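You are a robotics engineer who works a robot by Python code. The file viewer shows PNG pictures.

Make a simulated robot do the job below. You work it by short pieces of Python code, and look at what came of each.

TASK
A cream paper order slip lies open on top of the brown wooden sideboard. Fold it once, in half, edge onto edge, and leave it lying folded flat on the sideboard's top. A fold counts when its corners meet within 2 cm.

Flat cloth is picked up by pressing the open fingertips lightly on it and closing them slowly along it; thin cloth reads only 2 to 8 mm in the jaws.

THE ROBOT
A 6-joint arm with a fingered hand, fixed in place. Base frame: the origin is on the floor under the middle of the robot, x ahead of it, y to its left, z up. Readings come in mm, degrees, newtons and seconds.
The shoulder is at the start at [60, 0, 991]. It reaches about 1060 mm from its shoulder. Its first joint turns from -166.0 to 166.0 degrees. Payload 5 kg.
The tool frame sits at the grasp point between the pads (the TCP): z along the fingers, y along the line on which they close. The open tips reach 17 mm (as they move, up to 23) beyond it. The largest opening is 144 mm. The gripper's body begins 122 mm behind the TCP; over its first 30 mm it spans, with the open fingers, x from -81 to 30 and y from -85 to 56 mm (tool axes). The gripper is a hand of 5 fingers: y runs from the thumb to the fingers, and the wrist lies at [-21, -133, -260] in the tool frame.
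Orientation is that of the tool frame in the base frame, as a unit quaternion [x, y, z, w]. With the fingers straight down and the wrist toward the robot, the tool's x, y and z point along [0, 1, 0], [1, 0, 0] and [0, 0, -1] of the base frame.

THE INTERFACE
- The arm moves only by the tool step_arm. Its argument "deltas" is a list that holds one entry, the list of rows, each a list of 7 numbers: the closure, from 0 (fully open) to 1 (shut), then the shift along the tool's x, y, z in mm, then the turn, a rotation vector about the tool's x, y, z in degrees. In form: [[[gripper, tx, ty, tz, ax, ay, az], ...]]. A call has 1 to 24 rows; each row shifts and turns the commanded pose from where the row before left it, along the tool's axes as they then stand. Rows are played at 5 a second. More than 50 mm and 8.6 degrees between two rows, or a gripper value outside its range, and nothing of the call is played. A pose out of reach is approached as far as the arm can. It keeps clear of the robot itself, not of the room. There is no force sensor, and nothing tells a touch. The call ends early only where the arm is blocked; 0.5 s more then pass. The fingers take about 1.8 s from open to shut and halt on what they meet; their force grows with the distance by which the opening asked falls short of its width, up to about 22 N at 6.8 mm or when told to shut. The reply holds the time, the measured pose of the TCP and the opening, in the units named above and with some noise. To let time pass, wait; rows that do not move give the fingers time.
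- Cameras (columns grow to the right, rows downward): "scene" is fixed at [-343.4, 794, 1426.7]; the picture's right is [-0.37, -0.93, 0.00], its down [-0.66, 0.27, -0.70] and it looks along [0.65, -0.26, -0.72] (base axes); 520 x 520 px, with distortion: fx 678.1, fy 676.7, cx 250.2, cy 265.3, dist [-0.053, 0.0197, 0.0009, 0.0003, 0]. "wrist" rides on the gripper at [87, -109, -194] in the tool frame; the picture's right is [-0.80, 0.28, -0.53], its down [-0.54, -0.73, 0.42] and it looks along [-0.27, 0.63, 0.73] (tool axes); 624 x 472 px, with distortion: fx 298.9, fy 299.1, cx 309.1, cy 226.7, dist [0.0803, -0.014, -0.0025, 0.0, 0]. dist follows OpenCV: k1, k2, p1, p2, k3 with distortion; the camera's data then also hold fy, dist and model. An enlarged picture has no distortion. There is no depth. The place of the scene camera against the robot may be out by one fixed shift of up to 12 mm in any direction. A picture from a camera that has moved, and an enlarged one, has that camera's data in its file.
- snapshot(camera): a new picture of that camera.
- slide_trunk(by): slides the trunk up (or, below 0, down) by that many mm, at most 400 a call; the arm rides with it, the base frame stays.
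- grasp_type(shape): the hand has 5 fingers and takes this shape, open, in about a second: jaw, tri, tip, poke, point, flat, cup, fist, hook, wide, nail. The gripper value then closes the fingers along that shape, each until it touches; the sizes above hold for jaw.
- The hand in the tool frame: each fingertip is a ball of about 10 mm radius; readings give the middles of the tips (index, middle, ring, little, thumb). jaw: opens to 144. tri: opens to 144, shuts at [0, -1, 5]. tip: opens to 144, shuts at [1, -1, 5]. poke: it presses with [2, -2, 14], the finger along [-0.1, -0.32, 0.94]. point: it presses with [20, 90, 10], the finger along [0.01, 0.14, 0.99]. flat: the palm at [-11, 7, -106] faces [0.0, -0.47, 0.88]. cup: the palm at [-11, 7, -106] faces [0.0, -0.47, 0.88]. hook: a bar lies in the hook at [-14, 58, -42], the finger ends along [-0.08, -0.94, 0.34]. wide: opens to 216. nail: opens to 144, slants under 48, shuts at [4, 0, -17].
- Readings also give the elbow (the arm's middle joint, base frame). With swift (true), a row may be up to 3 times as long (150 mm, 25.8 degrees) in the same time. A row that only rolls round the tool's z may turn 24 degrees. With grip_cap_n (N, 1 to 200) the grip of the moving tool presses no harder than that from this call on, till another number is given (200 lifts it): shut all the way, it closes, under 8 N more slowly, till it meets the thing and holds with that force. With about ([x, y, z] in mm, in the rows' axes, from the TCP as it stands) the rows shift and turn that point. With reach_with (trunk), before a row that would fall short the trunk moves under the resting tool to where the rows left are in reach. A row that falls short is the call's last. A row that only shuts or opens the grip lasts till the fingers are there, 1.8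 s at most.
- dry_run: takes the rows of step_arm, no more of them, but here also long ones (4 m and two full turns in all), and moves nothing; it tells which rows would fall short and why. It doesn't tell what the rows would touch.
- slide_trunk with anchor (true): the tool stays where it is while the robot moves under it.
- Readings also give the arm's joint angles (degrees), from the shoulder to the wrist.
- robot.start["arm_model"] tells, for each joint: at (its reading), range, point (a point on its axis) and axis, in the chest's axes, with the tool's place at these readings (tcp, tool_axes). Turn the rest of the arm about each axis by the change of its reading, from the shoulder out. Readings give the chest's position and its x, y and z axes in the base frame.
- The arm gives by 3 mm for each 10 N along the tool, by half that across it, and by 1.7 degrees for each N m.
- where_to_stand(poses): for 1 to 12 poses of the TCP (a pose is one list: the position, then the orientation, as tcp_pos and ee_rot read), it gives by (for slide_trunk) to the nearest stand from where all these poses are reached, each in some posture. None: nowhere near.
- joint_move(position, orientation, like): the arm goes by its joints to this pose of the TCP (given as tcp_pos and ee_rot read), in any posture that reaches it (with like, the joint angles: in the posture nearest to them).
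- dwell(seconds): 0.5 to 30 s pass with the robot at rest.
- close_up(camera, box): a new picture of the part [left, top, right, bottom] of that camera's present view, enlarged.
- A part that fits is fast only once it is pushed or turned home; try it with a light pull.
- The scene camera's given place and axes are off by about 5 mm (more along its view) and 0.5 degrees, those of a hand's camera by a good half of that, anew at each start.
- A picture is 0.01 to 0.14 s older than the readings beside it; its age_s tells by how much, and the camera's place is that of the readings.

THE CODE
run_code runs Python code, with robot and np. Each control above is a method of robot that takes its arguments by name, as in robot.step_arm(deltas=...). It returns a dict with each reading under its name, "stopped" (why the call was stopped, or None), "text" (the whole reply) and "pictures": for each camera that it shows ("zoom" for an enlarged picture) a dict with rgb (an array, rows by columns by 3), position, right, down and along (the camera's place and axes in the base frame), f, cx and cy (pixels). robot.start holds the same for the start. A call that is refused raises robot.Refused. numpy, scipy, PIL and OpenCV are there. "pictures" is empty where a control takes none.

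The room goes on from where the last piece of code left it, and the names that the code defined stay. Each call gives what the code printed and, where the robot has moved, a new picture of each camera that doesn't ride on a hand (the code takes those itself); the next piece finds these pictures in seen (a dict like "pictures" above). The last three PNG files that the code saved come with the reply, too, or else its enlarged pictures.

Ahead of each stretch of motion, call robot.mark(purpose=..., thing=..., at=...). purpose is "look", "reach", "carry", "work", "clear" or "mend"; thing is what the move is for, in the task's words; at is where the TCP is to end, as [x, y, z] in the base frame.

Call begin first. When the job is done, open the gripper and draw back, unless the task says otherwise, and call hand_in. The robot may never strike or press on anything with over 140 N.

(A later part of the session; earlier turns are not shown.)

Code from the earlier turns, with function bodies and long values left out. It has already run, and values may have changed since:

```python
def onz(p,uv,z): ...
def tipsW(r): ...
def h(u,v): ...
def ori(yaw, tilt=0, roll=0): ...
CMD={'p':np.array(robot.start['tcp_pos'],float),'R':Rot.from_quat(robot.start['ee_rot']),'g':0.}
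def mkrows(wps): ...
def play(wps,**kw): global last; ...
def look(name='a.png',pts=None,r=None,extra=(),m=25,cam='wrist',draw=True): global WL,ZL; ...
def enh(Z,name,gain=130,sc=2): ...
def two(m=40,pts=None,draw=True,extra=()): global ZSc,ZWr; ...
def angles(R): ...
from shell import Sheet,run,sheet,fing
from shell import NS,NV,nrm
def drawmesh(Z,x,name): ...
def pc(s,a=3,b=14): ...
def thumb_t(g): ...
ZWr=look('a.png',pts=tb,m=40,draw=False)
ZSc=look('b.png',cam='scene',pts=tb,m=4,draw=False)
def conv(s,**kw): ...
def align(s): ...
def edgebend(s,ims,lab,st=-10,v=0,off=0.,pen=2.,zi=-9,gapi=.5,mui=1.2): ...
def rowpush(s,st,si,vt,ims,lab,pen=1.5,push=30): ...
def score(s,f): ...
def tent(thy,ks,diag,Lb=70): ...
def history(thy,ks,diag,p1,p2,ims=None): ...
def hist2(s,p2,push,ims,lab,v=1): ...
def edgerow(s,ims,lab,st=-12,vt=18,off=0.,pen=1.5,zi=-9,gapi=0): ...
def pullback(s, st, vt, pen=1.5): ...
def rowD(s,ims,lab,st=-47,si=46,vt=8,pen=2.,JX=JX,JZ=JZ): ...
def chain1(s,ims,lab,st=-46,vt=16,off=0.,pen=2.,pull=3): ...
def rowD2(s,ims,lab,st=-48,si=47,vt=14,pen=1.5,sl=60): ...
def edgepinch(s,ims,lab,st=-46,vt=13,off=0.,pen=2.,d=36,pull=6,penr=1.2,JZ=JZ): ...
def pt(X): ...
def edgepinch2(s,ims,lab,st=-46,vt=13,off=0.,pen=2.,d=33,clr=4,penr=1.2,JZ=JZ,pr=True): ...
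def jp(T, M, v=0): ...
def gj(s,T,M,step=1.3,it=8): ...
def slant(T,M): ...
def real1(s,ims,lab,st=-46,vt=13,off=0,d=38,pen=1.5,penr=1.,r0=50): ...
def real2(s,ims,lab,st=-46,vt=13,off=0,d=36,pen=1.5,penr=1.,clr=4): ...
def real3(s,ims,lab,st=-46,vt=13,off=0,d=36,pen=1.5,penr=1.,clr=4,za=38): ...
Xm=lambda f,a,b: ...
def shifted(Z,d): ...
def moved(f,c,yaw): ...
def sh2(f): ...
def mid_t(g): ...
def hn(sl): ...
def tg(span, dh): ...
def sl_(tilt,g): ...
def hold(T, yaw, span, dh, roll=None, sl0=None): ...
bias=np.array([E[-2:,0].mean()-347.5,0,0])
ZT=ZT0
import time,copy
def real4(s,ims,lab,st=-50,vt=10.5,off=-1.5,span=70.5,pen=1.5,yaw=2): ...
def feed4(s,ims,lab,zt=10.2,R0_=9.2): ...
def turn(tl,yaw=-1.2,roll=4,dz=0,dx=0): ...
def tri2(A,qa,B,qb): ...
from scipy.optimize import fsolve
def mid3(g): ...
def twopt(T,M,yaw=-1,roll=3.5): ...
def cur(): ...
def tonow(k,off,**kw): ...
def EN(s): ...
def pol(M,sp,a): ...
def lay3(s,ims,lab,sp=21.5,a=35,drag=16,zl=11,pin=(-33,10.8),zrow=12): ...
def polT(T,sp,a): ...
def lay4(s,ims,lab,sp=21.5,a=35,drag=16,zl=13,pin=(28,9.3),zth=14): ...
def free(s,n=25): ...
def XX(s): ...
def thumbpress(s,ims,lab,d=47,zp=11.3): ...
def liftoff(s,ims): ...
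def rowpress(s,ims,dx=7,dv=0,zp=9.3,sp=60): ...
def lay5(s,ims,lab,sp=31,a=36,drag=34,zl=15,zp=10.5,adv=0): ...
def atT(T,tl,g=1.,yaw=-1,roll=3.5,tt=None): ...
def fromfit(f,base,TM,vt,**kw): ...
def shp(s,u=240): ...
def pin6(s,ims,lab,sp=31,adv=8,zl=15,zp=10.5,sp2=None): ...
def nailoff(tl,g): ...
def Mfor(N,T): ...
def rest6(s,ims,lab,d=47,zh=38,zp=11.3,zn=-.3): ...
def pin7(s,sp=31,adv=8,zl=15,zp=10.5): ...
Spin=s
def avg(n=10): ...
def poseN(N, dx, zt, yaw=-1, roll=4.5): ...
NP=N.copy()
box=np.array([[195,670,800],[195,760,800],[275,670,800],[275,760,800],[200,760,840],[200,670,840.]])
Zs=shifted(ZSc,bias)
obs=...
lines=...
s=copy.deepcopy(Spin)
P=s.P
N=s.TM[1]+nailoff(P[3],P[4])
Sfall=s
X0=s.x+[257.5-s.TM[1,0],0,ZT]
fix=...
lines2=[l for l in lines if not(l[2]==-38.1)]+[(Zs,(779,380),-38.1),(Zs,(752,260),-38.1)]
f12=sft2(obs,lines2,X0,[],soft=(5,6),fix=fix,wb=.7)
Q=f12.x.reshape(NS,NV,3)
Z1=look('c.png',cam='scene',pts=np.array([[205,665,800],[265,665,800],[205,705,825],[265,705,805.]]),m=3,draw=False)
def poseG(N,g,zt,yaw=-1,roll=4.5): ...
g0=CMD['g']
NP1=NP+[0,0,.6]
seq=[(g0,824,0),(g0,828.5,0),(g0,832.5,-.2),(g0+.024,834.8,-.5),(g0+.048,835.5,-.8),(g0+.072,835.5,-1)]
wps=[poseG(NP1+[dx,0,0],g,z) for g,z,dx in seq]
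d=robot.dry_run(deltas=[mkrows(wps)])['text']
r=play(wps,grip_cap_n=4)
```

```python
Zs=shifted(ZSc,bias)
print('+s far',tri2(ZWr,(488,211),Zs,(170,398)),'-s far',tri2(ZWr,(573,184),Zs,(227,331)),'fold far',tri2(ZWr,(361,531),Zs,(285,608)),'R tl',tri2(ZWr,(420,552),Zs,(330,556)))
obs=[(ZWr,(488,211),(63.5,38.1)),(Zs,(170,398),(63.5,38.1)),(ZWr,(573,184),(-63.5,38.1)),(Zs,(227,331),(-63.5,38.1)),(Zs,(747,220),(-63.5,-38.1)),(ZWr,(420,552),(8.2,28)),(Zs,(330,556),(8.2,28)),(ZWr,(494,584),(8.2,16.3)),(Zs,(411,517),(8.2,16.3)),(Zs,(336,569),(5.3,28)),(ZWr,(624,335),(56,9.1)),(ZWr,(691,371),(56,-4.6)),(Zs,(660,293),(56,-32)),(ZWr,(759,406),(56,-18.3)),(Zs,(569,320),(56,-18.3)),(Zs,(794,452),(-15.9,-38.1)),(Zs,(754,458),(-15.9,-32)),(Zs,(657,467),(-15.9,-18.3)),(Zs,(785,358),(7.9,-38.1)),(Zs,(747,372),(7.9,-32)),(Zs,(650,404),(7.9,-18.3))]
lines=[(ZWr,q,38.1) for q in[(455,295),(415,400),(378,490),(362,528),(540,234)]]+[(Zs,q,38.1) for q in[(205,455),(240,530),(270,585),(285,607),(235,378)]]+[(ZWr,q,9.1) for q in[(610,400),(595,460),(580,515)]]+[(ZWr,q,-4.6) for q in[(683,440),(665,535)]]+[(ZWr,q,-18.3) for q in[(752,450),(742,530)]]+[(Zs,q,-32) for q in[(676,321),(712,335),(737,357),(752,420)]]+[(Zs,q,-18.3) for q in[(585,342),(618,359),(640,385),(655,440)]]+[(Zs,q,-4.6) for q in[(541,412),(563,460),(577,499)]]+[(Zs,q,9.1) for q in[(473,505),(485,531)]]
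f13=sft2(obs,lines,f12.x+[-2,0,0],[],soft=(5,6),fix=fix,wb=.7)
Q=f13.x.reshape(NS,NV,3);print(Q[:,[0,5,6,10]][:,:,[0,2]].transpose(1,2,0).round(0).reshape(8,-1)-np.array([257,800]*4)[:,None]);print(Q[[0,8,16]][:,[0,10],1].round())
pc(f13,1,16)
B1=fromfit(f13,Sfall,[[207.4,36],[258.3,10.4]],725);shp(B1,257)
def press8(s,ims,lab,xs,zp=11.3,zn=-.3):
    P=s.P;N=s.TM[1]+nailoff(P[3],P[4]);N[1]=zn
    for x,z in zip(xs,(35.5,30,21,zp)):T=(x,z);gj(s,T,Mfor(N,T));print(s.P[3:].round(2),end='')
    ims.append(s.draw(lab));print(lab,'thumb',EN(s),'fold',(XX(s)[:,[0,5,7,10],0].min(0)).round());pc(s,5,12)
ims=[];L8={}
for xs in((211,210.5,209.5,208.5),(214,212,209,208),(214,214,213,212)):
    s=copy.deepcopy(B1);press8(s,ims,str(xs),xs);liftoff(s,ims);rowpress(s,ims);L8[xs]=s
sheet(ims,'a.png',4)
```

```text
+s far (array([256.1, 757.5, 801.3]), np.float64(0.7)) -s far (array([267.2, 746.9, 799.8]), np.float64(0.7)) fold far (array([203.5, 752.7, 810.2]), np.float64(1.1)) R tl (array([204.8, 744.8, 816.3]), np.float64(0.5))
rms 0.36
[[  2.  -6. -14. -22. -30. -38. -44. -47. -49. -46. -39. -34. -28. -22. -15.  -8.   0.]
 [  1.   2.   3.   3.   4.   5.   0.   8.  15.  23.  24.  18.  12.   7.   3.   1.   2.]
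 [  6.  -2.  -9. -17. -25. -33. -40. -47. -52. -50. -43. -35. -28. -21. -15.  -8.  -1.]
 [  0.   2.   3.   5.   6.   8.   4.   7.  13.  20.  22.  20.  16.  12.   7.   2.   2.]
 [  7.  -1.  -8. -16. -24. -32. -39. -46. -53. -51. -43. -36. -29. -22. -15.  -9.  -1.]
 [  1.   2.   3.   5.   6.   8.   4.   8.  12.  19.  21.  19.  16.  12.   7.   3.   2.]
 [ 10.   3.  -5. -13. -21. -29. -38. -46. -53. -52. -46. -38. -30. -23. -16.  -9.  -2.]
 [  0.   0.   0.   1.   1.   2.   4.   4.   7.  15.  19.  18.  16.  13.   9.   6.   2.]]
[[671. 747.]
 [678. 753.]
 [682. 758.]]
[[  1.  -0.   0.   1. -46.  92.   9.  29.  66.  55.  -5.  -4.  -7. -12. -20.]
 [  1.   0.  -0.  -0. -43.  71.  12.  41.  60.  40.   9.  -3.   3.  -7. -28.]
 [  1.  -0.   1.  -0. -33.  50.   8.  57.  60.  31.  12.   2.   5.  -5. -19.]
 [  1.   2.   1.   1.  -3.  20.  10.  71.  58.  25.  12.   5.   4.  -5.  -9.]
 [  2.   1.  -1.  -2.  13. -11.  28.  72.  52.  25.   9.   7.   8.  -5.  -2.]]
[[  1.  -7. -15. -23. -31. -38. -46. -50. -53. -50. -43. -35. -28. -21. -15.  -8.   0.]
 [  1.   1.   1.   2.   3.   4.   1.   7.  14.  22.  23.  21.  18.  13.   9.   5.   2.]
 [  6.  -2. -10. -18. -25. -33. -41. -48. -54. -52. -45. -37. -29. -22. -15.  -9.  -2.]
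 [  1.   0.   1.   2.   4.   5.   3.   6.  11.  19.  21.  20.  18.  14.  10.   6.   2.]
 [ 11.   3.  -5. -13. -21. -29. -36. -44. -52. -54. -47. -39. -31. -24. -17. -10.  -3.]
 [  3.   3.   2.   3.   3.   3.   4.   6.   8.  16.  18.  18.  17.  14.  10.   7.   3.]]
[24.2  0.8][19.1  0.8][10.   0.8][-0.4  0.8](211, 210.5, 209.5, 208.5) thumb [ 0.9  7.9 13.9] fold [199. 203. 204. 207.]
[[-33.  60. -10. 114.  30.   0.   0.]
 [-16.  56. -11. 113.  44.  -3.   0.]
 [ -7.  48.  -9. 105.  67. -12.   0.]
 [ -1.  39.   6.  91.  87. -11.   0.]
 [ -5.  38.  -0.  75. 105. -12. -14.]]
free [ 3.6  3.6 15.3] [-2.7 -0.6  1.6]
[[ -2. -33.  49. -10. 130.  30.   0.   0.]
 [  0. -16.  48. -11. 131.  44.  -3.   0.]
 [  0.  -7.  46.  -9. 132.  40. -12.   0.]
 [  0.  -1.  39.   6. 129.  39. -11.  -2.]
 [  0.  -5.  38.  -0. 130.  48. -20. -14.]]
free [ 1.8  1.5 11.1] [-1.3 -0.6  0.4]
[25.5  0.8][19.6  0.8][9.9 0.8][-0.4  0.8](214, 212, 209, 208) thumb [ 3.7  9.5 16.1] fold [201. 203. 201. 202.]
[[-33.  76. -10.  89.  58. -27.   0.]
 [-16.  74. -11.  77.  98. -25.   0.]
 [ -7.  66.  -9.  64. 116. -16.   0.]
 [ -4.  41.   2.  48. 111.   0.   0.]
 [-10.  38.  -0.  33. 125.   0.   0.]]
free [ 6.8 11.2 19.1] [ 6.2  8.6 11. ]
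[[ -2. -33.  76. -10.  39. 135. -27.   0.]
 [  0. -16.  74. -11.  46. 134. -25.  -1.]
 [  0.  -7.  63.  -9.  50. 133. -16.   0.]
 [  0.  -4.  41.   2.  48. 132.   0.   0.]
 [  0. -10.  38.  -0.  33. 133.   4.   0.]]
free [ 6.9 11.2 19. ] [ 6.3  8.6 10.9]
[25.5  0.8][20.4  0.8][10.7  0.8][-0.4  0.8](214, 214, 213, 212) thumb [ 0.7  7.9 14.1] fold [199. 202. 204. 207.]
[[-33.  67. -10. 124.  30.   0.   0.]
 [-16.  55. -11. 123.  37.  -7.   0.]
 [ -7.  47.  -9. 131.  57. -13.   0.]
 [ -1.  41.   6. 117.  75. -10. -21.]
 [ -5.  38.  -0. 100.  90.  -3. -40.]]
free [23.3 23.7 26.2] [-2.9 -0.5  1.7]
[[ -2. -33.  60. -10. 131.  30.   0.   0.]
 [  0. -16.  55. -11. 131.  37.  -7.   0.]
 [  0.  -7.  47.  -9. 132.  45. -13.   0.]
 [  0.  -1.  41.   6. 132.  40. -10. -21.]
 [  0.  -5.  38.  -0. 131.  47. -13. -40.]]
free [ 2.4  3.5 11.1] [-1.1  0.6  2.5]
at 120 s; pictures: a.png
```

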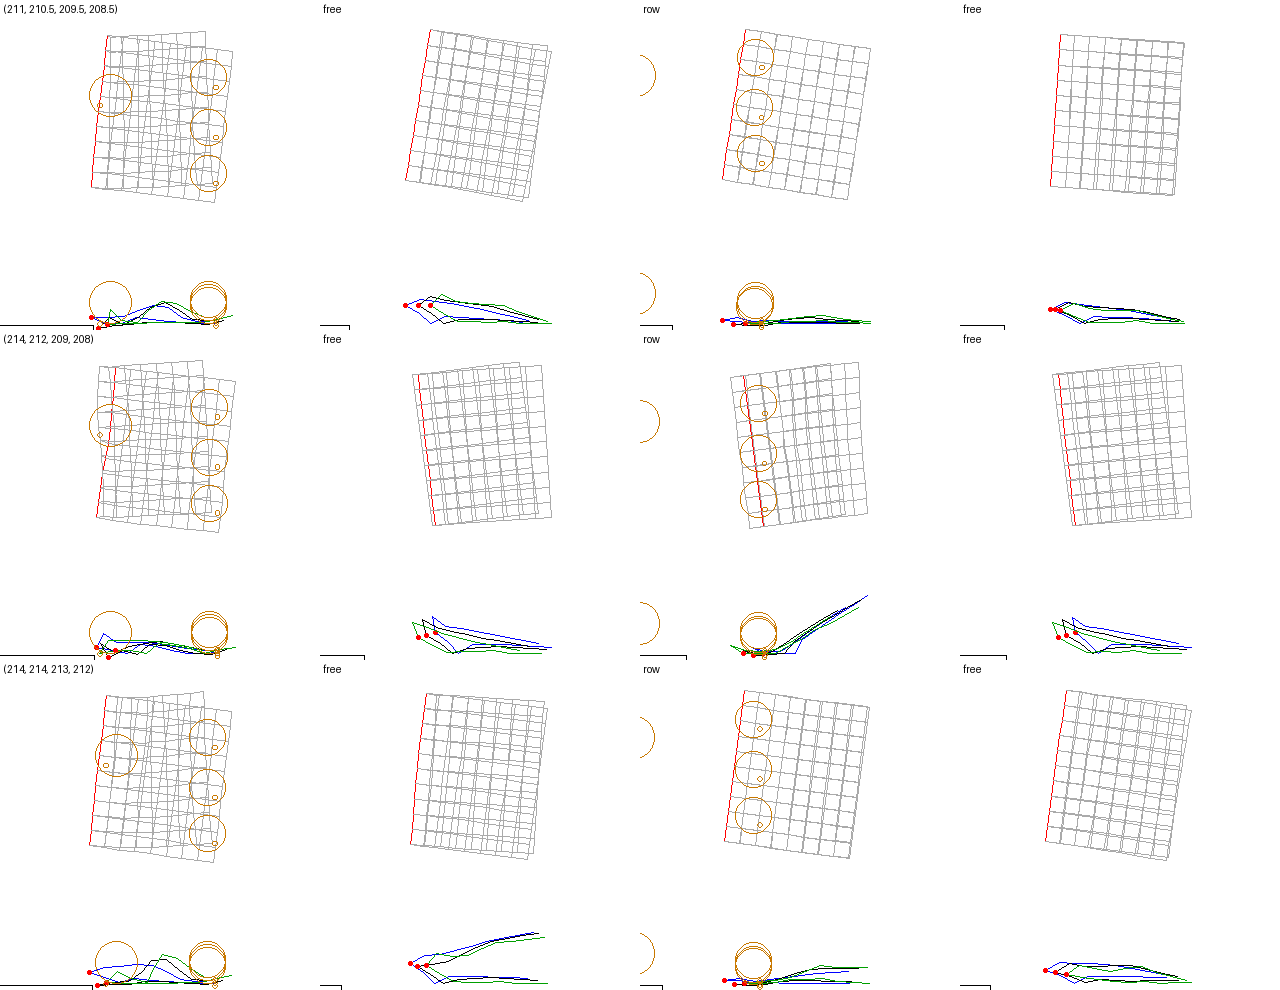

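```python
ims=[]
for xs in((209,210,211,211),(209,210,212,213),(209,211,214,216),(211,211,211,211)):
    s=copy.deepcopy(B1);press8(s,ims,str(xs),xs);liftoff(s,ims);rowpress(s,ims);L8[xs]=s
sheet(ims,'a.png',4)
```

```text
[23.5  0.7][19.   0.8][10.3  0.8][-0.4  0.8](209, 210, 211, 211) thumb [ 0.6  8.  15. ] fold [199. 203. 205. 208.]
[[-33.  73. -10. 116.  30.   0.   0.]
 [-16.  61. -11. 105.  34.   0.   0.]
 [ -7.  51.  -9. 131.  36.  -2.   0.]
 [ -1.  41.   6. 132.  53. -36.   0.]
 [ -5.  38.  -0. 119.  71. -65.   9.]]
free [14.8 17.5 19.7] [-3.7 -2.  -0.4]
[[ -2. -33.  67. -10. 131.  30.   0.   0.]
 [  0. -16.  57. -11. 131.  34.   0.   0.]
 [  0.  -7.  48.  -9. 132.  34.  -2.   0.]
 [  0.  -1.  41.   6. 132.  40. -36.   0.]
 [  0.  -5.  38.  -0. 131.  55. -65.   9.]]
free [ 3.   2.8 12. ] [-2.5 -1.   0.5]
[23.5  0.7][19.   0.8][10.5  0.8][-0.4  0.8](209, 210, 212, 213) thumb [ 0.6  8.  15.1] fold [199. 203. 205. 208.]
[[-33.  71. -10. 103.  30.   0.   0.]
 [-16.  64. -11. 119.  34.   0.   0.]
 [ -7.  57.  -9. 132.  38. -11.   0.]
 [ -1.  41.   6. 132.  52. -26.   4.]
 [ -5.  38.  -0. 115.  71. -70.  25.]]
free [18.3 17.7 21.2] [-3.9 -2.5 -1.3]
[[ -2. -33.  67. -10. 131.  30.   0.   0.]
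 [  0. -16.  61. -11. 131.  34.   0.   0.]
 [  0.  -7.  51.  -9. 132.  33. -11.   0.]
 [  0.  -1.  41.   6. 132.  40. -26.   4.]
 [  0.  -5.  38.  -0. 132.  49. -70.  25.]]
free [ 1.3  1.2 10.9] [-0.8 -0.5 -0.1]
[23.5  0.7][19.3  0.8][10.9  0.8][-0.4  0.9](209, 211, 214, 216) thumb [ 1.4  8.2 14.3] fold [201. 204. 206. 208.]
[[-33.  86. -10.  92.  30.   0.   0.]
 [-16.  76. -11. 104.  34.   0.   0.]
 [ -7.  65.  -9. 131.  39.   0.   0.]
 [ -1.  41.   6. 122.  52.   0. -17.]
 [ -5.  38.  -0. 105.  71.  -2. -38.]]
free [ 6.5  5.5 15.5] [-1.3  1.3  4.1]
[[ -2. -33.  64. -10. 131.  30.   0.   0.]
 [  0. -16.  58. -11. 131.  34.   0.   0.]
 [  0.  -7.  46.  -9. 132.  39.   0.   0.]
 [  0.  -1.  41.   6. 132.  39.   0. -18.]
 [  0.  -5.  38.  -0. 131.  49.  -2. -38.]]
free [ 2.4  4.2 11.1] [-0.4  1.4  3.5]
[24.2  0.8][19.3  0.8][10.3  0.8][-0.4  0.8](211, 211, 211, 211) thumb [ 0.5  7.9 14.7] fold [198. 203. 204. 207.]
[[-33.  69. -10. 117.  30.   0.   0.]
 [-16.  53. -11. 111.  34.   0.   0.]
 [ -7.  48.  -9. 131.  39.  -4.   0.]
 [ -1.  41.   6. 132.  59. -30.   0.]
 [ -5.  38.  -0. 119.  77. -66.  10.]]
free [ 3.9  3.8 13.6] [-2.9 -0.8  1.3]
[[ -2. -33.  46. -10. 126.  30.   0.   0.]
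 [  0. -16.  49. -11. 128.  34.   0.   0.]
 [  0.  -7.  48.  -9. 132.  37.  -4.   0.]
 [  0.  -1.  41.   6. 133.  37. -30.   0.]
 [  0.  -5.  38.  -0. 133.  45. -56.  10.]]
free [ 5.5  8.7 13.1] [-0.5  0.8  1.9]
at 120 s; pictures: a.png
```

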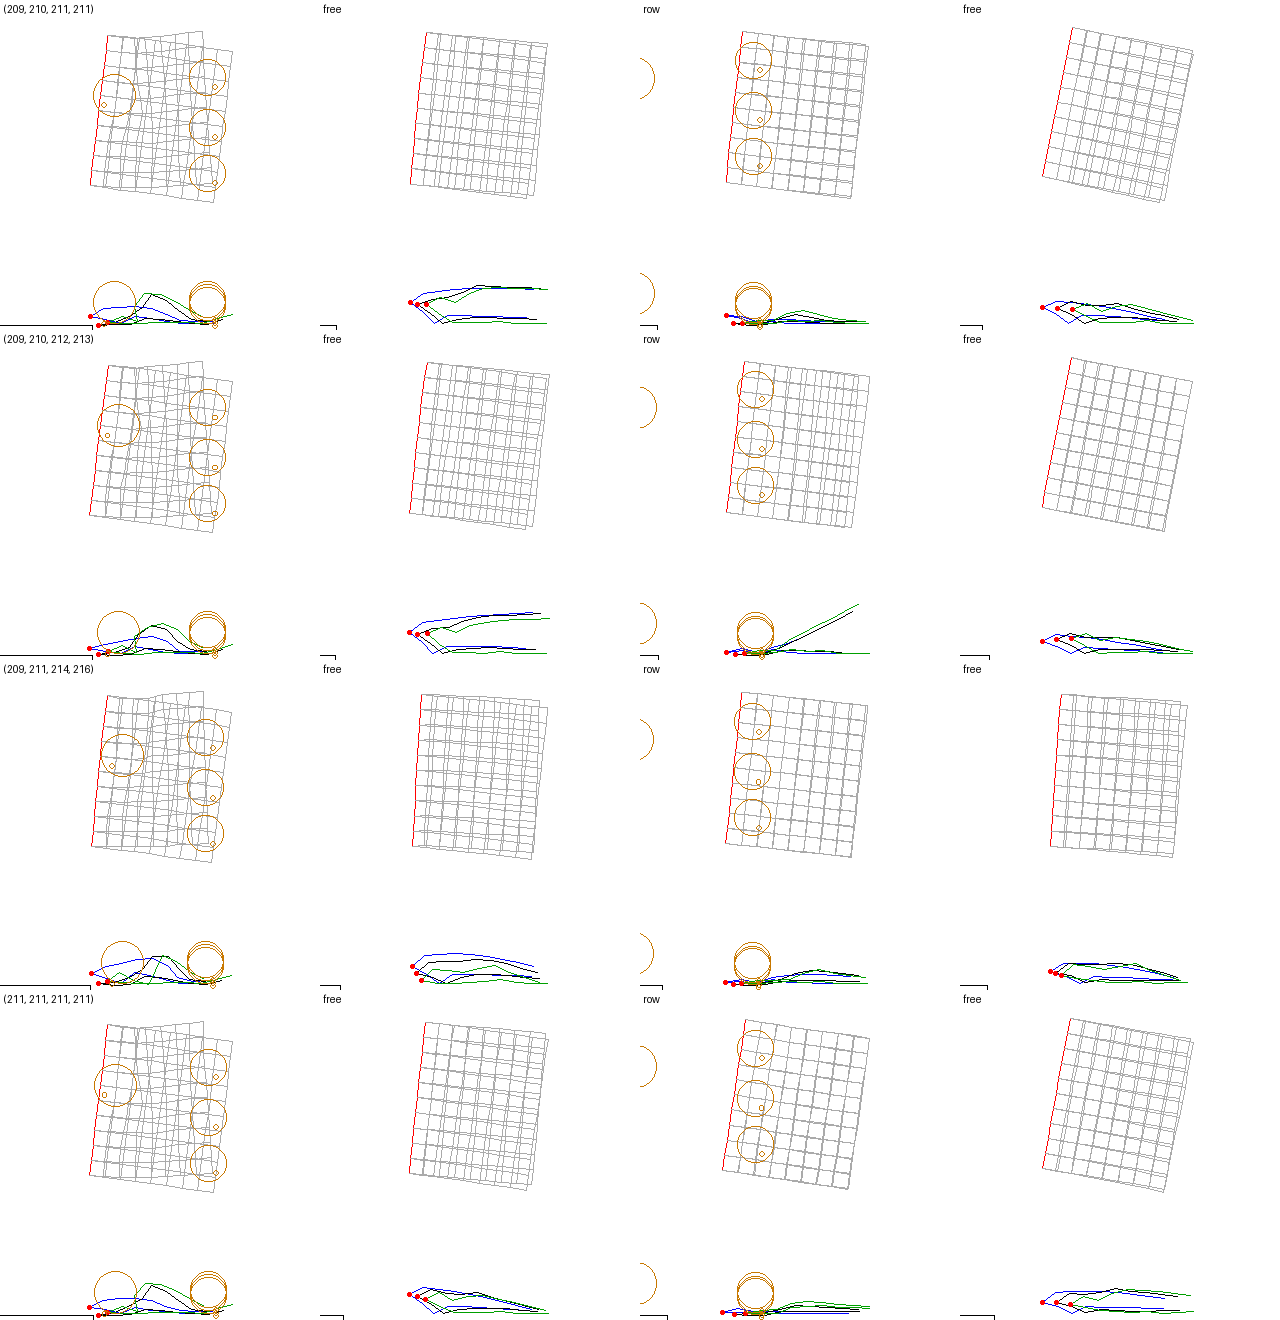

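```python
def press9(s,ims,lab,path,zn=-.3):
    P=s.P;N=s.TM[1]+nailoff(P[3],P[4]);N[1]=zn
    for x,z,dz in path:T=(x,z);gj(s,T,Mfor(N+[0,dz],T))
    ims.append(s.draw(lab));print(lab,'thumb',EN(s),'fold',(XX(s)[:,[0,5,7,10],0].min(0)).round());pc(s,5,12)
def rowpress2(s,ims,dx=7,zp=10.,sp=60):
    align(s);rowpress(s,ims,dx=dx,zp=zp)
ims=[]
for lab,path in(('a',[(211,35.5,0),(211,30,0),(211,21,0),(211,17,4),(211,11.3,7)]),('b',[(211,35.5,0),(211,30,0),(211,25,0),(211,21,4),(211,11.3,9)]),('c',[(211,35.5,0),(211,30,0),(211,21,0),(211,16,0),(211,14,5),(211,11.3,7)]),('d',[(212,35.5,0),(212,30,0),(211,21,0),(210,17,4),(209.5,11.3,7)])):
    s=copy.deepcopy(B1);press9(s,ims,lab,path);liftoff(s,ims);rowpress2(s,ims);L8[lab]=s
sheet(ims,'a.png',4)
```

```text
a thumb [ 0.8  7.5 12.9] fold [199. 204. 206. 208.]
[[-33.  71. -10. 105.  30.   0.   0.]
 [-16.  62. -11. 106.  34.   0.   0.]
 [ -7.  56.  -9. 130.  29.  -0.   0.]
 [ -1.  41.   6. 132.  52. -31.   0.]
 [ -5.  38.  -0. 115.  71. -63.   0.]]
free [18.7 15.8 22.6] [-0.8  1.3  3. ]
[[ -2. -33.  66. -10. 131.  30.   0.   0.]
 [  0. -16.  62. -11. 131.  34.   0.   0.]
 [  0.  -7.  54.  -9. 132.  25.  -0.   0.]
 [  0.  -1.  41.   6. 132.  45. -31.   0.]
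 [  0.  -5.  38.  -0. 132.  46. -63.   0.]]
free [ 3.4  1.8 12.8] [-2.9 -1.6  0.1]
b thumb [ 0.7  7.4 12.6] fold [199. 204. 206. 209.]
[[-33.  72. -10. 102.  30.   0.   0.]
 [-16.  65. -11. 119.  26.   0.   0.]
 [ -7.  61.  -9. 132.  23.   0.   0.]
 [ -1.  41.   6. 132.  52. -26.   0.]
 [ -5.  38.  -0. 112.  71. -64.   0.]]
free [31.4 34.5 37. ] [ 6.8  9.3 10.8]
[[ -2. -33.  51. -10. 130.  30.   0.   0.]
 [  0. -16.  47. -11. 131.  21.   0.   0.]
 [  0.  -7.  43.  -9. 132.  20.   0.   0.]
 [  0.  -1.  38.   6. 132.  52. -26.   0.]
 [  0.  -5.  38.  -0. 124.  63. -64.   0.]]
free [ 2.4  1.9 11.4] [-1.7 -0.5  1. ]
c thumb [ 0.7  6.9 12.6] fold [199. 204. 205. 208.]
[[-33.  71. -10. 109.  30.   0.   0.]
 [-16.  63. -11. 105.  34.   0.   0.]
 [ -7.  55.  -9. 130.  29.  -2.   0.]
 [ -1.  41.   6. 132.  56. -32.   0.]
 [ -5.  38.  -0. 114.  77. -63.   0.]]
free [40.2 39.1 43.6] [ 8.3 10.5 11.6]
[[ -2. -33.  71. -10. 131.  30.   0.   0.]
 [  0. -16.  63. -11. 131.  34.   0.   0.]
 [  0.  -7.  55.  -9. 132.  24.  -2.   0.]
 [  0.  -1.  41.   6. 132.  52. -32.   0.]
 [  0.  -5.  38.  -0. 131.  53. -63.   0.]]
free [ 3.8  2.4 12.4] [-3.2 -1.5  0.3]
d thumb [-0.   7.2 14.5] fold [199. 203. 204. 207.]
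[[-33.  77. -10. 114.  30.   0.   0.]
 [-16.  63. -11. 116.  34.   0.   0.]
 [ -7.  55.  -9. 131.  31.  -5.   0.]
 [ -1.  41.   6. 132.  61. -13.   0.]
 [ -5.  38.  -0. 115.  82. -26. -12.]]
free [11.2 13.  17.6] [-4.3 -2.9 -1.4]
[[ -2. -33.  54. -10. 131.  30.   0.   0.]
 [  0. -16.  48. -11. 129.  34.   0.   0.]
 [  0.  -7.  47.  -9. 132.  20.  -5.   0.]
 [  0.  -1.  41.   6. 132.  49. -13.   0.]
 [  0.  -5.  38.  -0. 132.  52. -28. -12.]]
free [ 2.1  2.1 11.3] [-1.6 -0.5  0.7]
at 120 s; pictures: a.png
```

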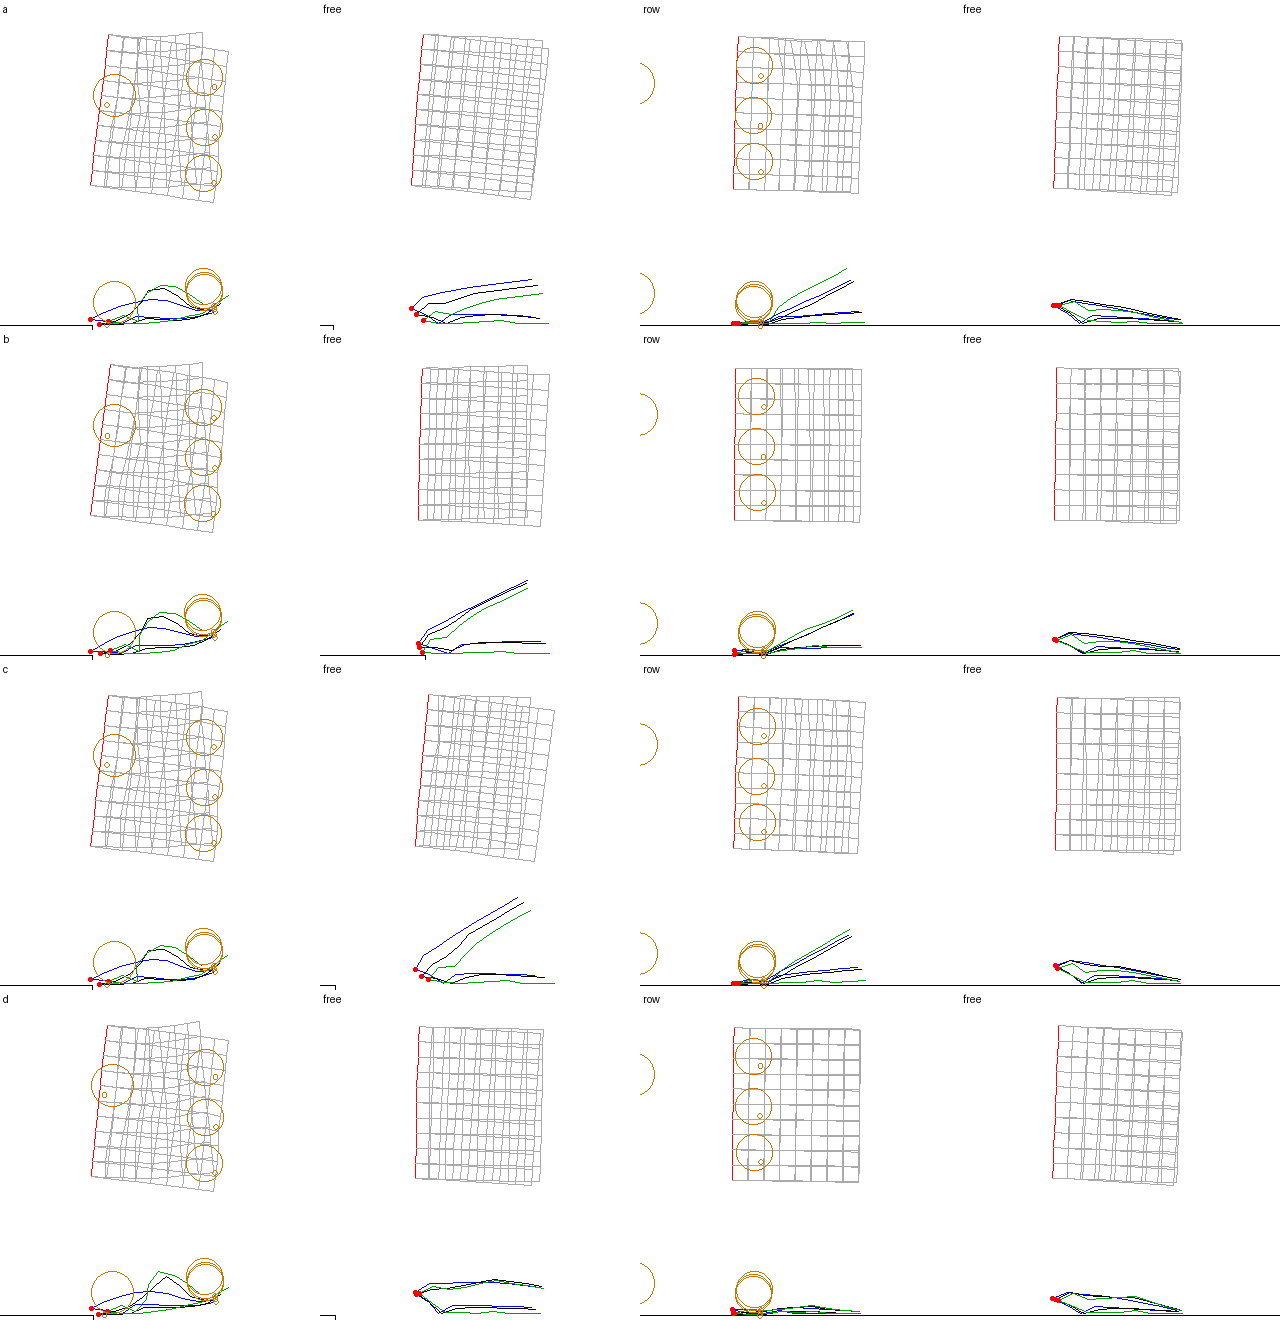

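```python
def press10(s,ims,lab,x0,path,zn=-.3):
    P=s.P;N=s.TM[1]+nailoff(P[3],P[4]);N[1]=zn
    T=(x0,35.5);gj(s,T,Mfor(N,T));sp=np.linalg.norm(s.TM[1]-s.TM[0]);z0=s.TM[1,1]
    for x,z,dz in path:
        zm=z0+dz;gj(s,(x,z),(x+np.sqrt(sp*sp-(z-zm)**2),zm));print((s.TM[1]+nailoff(*s.P[3:])-N).round(1),end='')
    ims.append(s.draw(lab));print(lab,'thumb',EN(s),'fold',(XX(s)[:,[0,5,7,10],0].min(0)).round());pc(s,5,12)
ims=[]
for lab,x0,path in(('a',212,[(210,30,0),(210,26,1),(210,21,3),(210.5,11.3,5)]),('b',213,[(211,30,0),(210.5,26,0),(211,21,2),(212,11.3,6)]),('c',212,[(211,30,0),(211,26,2),(212,21,4),(213,11.3,8)]),('d',215,[(213,30,0),(212,26,0),(211,21,2),(211,11.3,4)])):
    s=copy.deepcopy(B1);press10(s,ims,lab,x0,path);liftoff(s,ims);rowpress2(s,ims);L8[lab]=s
sheet(ims,'a.png',4)
```

```text
[ 1.6 -0. ][4.2 1.1][6.9 3.4][9.9 6.2]a thumb [ 3.8  9.8 16.3] fold [210. 213. 210. 212.]
[[-33.  46. -10.  90.  46.  -6.   0.]
 [-16.  54. -11.  80.  95.  -9.   0.]
 [ -7.  54.  -9.  63. 112. -15.   0.]
 [ -1.  41.   6.  38.  91.   0.   0.]
 [ -5.  38.  -0.  24. 103.   0.   0.]]
free [ 7.9 16.2 18.8] [2.3 6.1 9.4]
[[ -2. -33.  42. -10.  90.  55. -16.   0.]
 [  0. -16.  54. -11.  80.  98. -25.   0.]
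 [  0.  -7.  54.  -9.  63. 117. -15.   0.]
 [  0.  -1.  41.   6.  47. 106.   0.   0.]
 [  0.  -5.  38.  -0.  27. 107.   9.   0.]]
free [24.7 26.5 25.7] [ 7.7 11.7 16.2]
[ 1.6 -0. ][3.3 0. ][6.7 2.3][10.7  7.3]b thumb [ 3.5  8.6 14.7] fold [209. 213. 211. 213.]
[[-33.  57. -10.  88.  48. -10.   0.]
 [-16.  60. -11.  79.  92. -13.   0.]
 [ -7.  56.  -9.  65. 112. -15.   0.]
 [ -1.  41.  -2.  42.  94.   0.   0.]
 [ -5.  38.  -0.  25. 112.   0.   0.]]
free [ 5.8 12.1 17.6] [2.2 6.1 9.5]
[[ -2. -33.  57. -10.  88.  59. -22.   0.]
 [  0. -16.  60. -11.  79. 101. -30.   0.]
 [  0.  -7.  56.  -9.  65. 123. -15.   0.]
 [  0.  -3.  41.  -2.  42. 108.   0.   0.]
 [  0.  -5.  38.  -0.  25. 112.   6.   0.]]
free [16.7 18.6 18. ] [ 4.3  7.4 10.6]
[ 2.6 -0. ][5.6 2.1][9.2 4.4][12.6  9.5]c thumb [ 2.8  7.4 11.8] fold [212. 216. 215. 214.]
[[-33.  56. -10.  96.  30. -11.   0.]
 [-16.  56. -11.  86.  69. -13.   0.]
 [ -7.  57.  -9.  73.  88. -14.   0.]
 [ -1.  41.   6.  46.  90.   0.   0.]
 [ -5.  38.  -0.  24. 104.   0.   0.]]
free [19.7 24.7 23.9] [-0.1  3.3  6.6]
[[ -2. -33.  56. -10. 119.  30. -17.   0.]
 [  0. -16.  56. -11. 113.  69. -17.   0.]
 [  0.  -7.  49.  -9. 104.  88. -14.   0.]
 [  0.  -1.  41.   6.  95.  93.  -6.   0.]
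 [  0.  -5.  38.  -0.  85. 105.  -9.   0.]]
free [ 5.2  7.3 15.7] [-1.9  1.6  5.1]
[ 1.8 -0. ][3. 0.][5.  2.3][7.9 5.1]d thumb [ 3.2  9.6 16.6] fold [209. 208. 208. 208.]
[[-33.  72. -10.  78.  61.   0.   0.]
 [-16.  68. -18.  66.  94.   0.   0.]
 [ -7.  60. -19.  55. 123.   0.   0.]
 [ -1.  41. -17.  36. 101.   0.   0.]
 [ -5.  38.  -6.  24. 110.  10.   0.]]
free [ 8.3 14.8 16.9] [ 3.   6.8 10.3]
[[ -2. -36.  72. -10.  78.  90. -23.  -9.]
 [  0. -16.  68. -18.  66. 111. -22.   0.]
 [  0.  -7.  60. -19.  55. 125.  -7.   0.]
 [  0.  -1.  41. -17.  36. 118.   0.   0.]
 [  0.  -5.  38.  -6.  24. 115.  10.   0.]]
free [31.2 34.4 34.3] [14.7 17.5 20.6]
at 120 s; pictures: a.png
```

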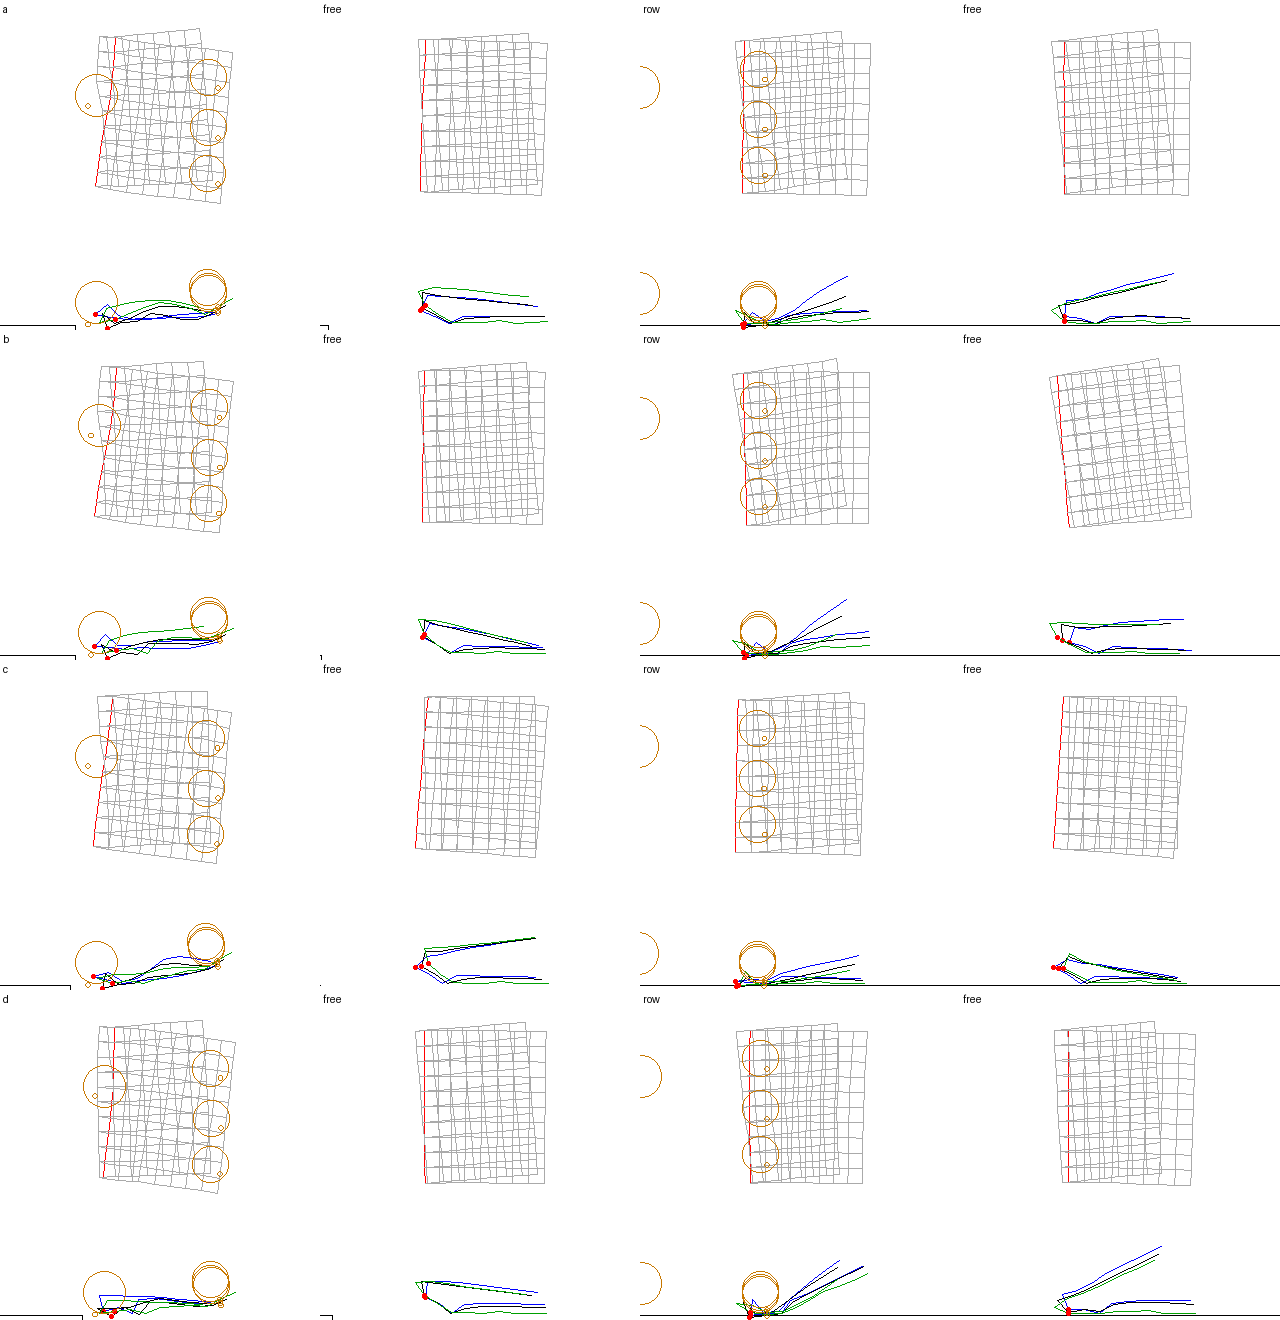

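```python
NP2=NP1+[-1,0,-.3]
seq=[(.756,835.6),(.782,834.6),(.806,831.5),(.83,827),(.854,821.5)]
wps=[poseG(NP2,g,z) for g,z in seq]
for p,R,g in wps+[poseG(NP2,.854,816),poseG(NP2,.854,810)]:print(p.round(1),angles(R),round(g,3),(p+R.apply(thumb_t(g))).round(1))
d=robot.dry_run(deltas=[mkrows(wps)])['text'];print(d)
assert d.startswith('every row')
r=play(wps,grip_cap_n=4);print(tipsW(r).round(1),r['fingertips'],82-72*CMD['g'],thumb_t(CMD['g']))
two(m=20,pts=box,draw=False);enh(ZWr,'a.png',170);enh(ZSc,'b.png',170)
```

```text
[235.4 721.3 827.1] [-1.  25.6  4.5] 0.756 [207.5 722.1 835.6]
[237.6 721.3 826.5] [-1.  26.4  4.5] 0.782 [211.5 722.1 834.6]
[238.3 721.3 825.1] [-1.  24.4  4.5] 0.806 [213.5 722.1 831.5]
[238.1 721.3 823.1] [-1.  20.1  4.5] 0.83 [214.4 722.  827. ]
[237.3 721.3 820.6] [-1.  14.   4.5] 0.854 [215.1 722.  821.5]
[234.6 721.3 818. ] [-1.   6.7  4.5] 0.854 [212.4 722.  816. ]
[232.2 721.3 814.9] [-1.  -0.9  4.5] 0.854 [210.4 722.  810. ]
every row is in reach
fingertips at the last pose, as now bent (base frame): [[264.0, 733.0, 809.0], [264.0, 708.0, 808.0], [263.0, 684.0, 811.0], [269.0, 662.0, 825.0], [210.0, 724.0, 824.0]]
t 121.0 tcp [238.6, 723.5, 821.8] err [1.3 2.2 1.2] [-0.   0.3 -0.1] gap 26.7 g 0.854 stopped None
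   index [8.6, 23.6, 5.7] thumb [0.9, -19.4, 3.2] | world [260.4 732.2 811.3] [219.  725.  823.5]
[[260.4 732.2 811.3]
 [258.  708.4 811.2]
 [257.1 684.2 814.6]
 [262.8 660.4 828.3]
 [219.  725.  823.5]] [[8.6, 23.6, 5.7], [-15.2, 21.6, 4.3], [-39.1, 20.3, -0.9], [-61.5, 22.8, -17.6], [0.9, -19.4, 3.2]] 20.512 [  0.  -21.8   4.5]
at 121 s; pictures: scene, a.png, b.png
```

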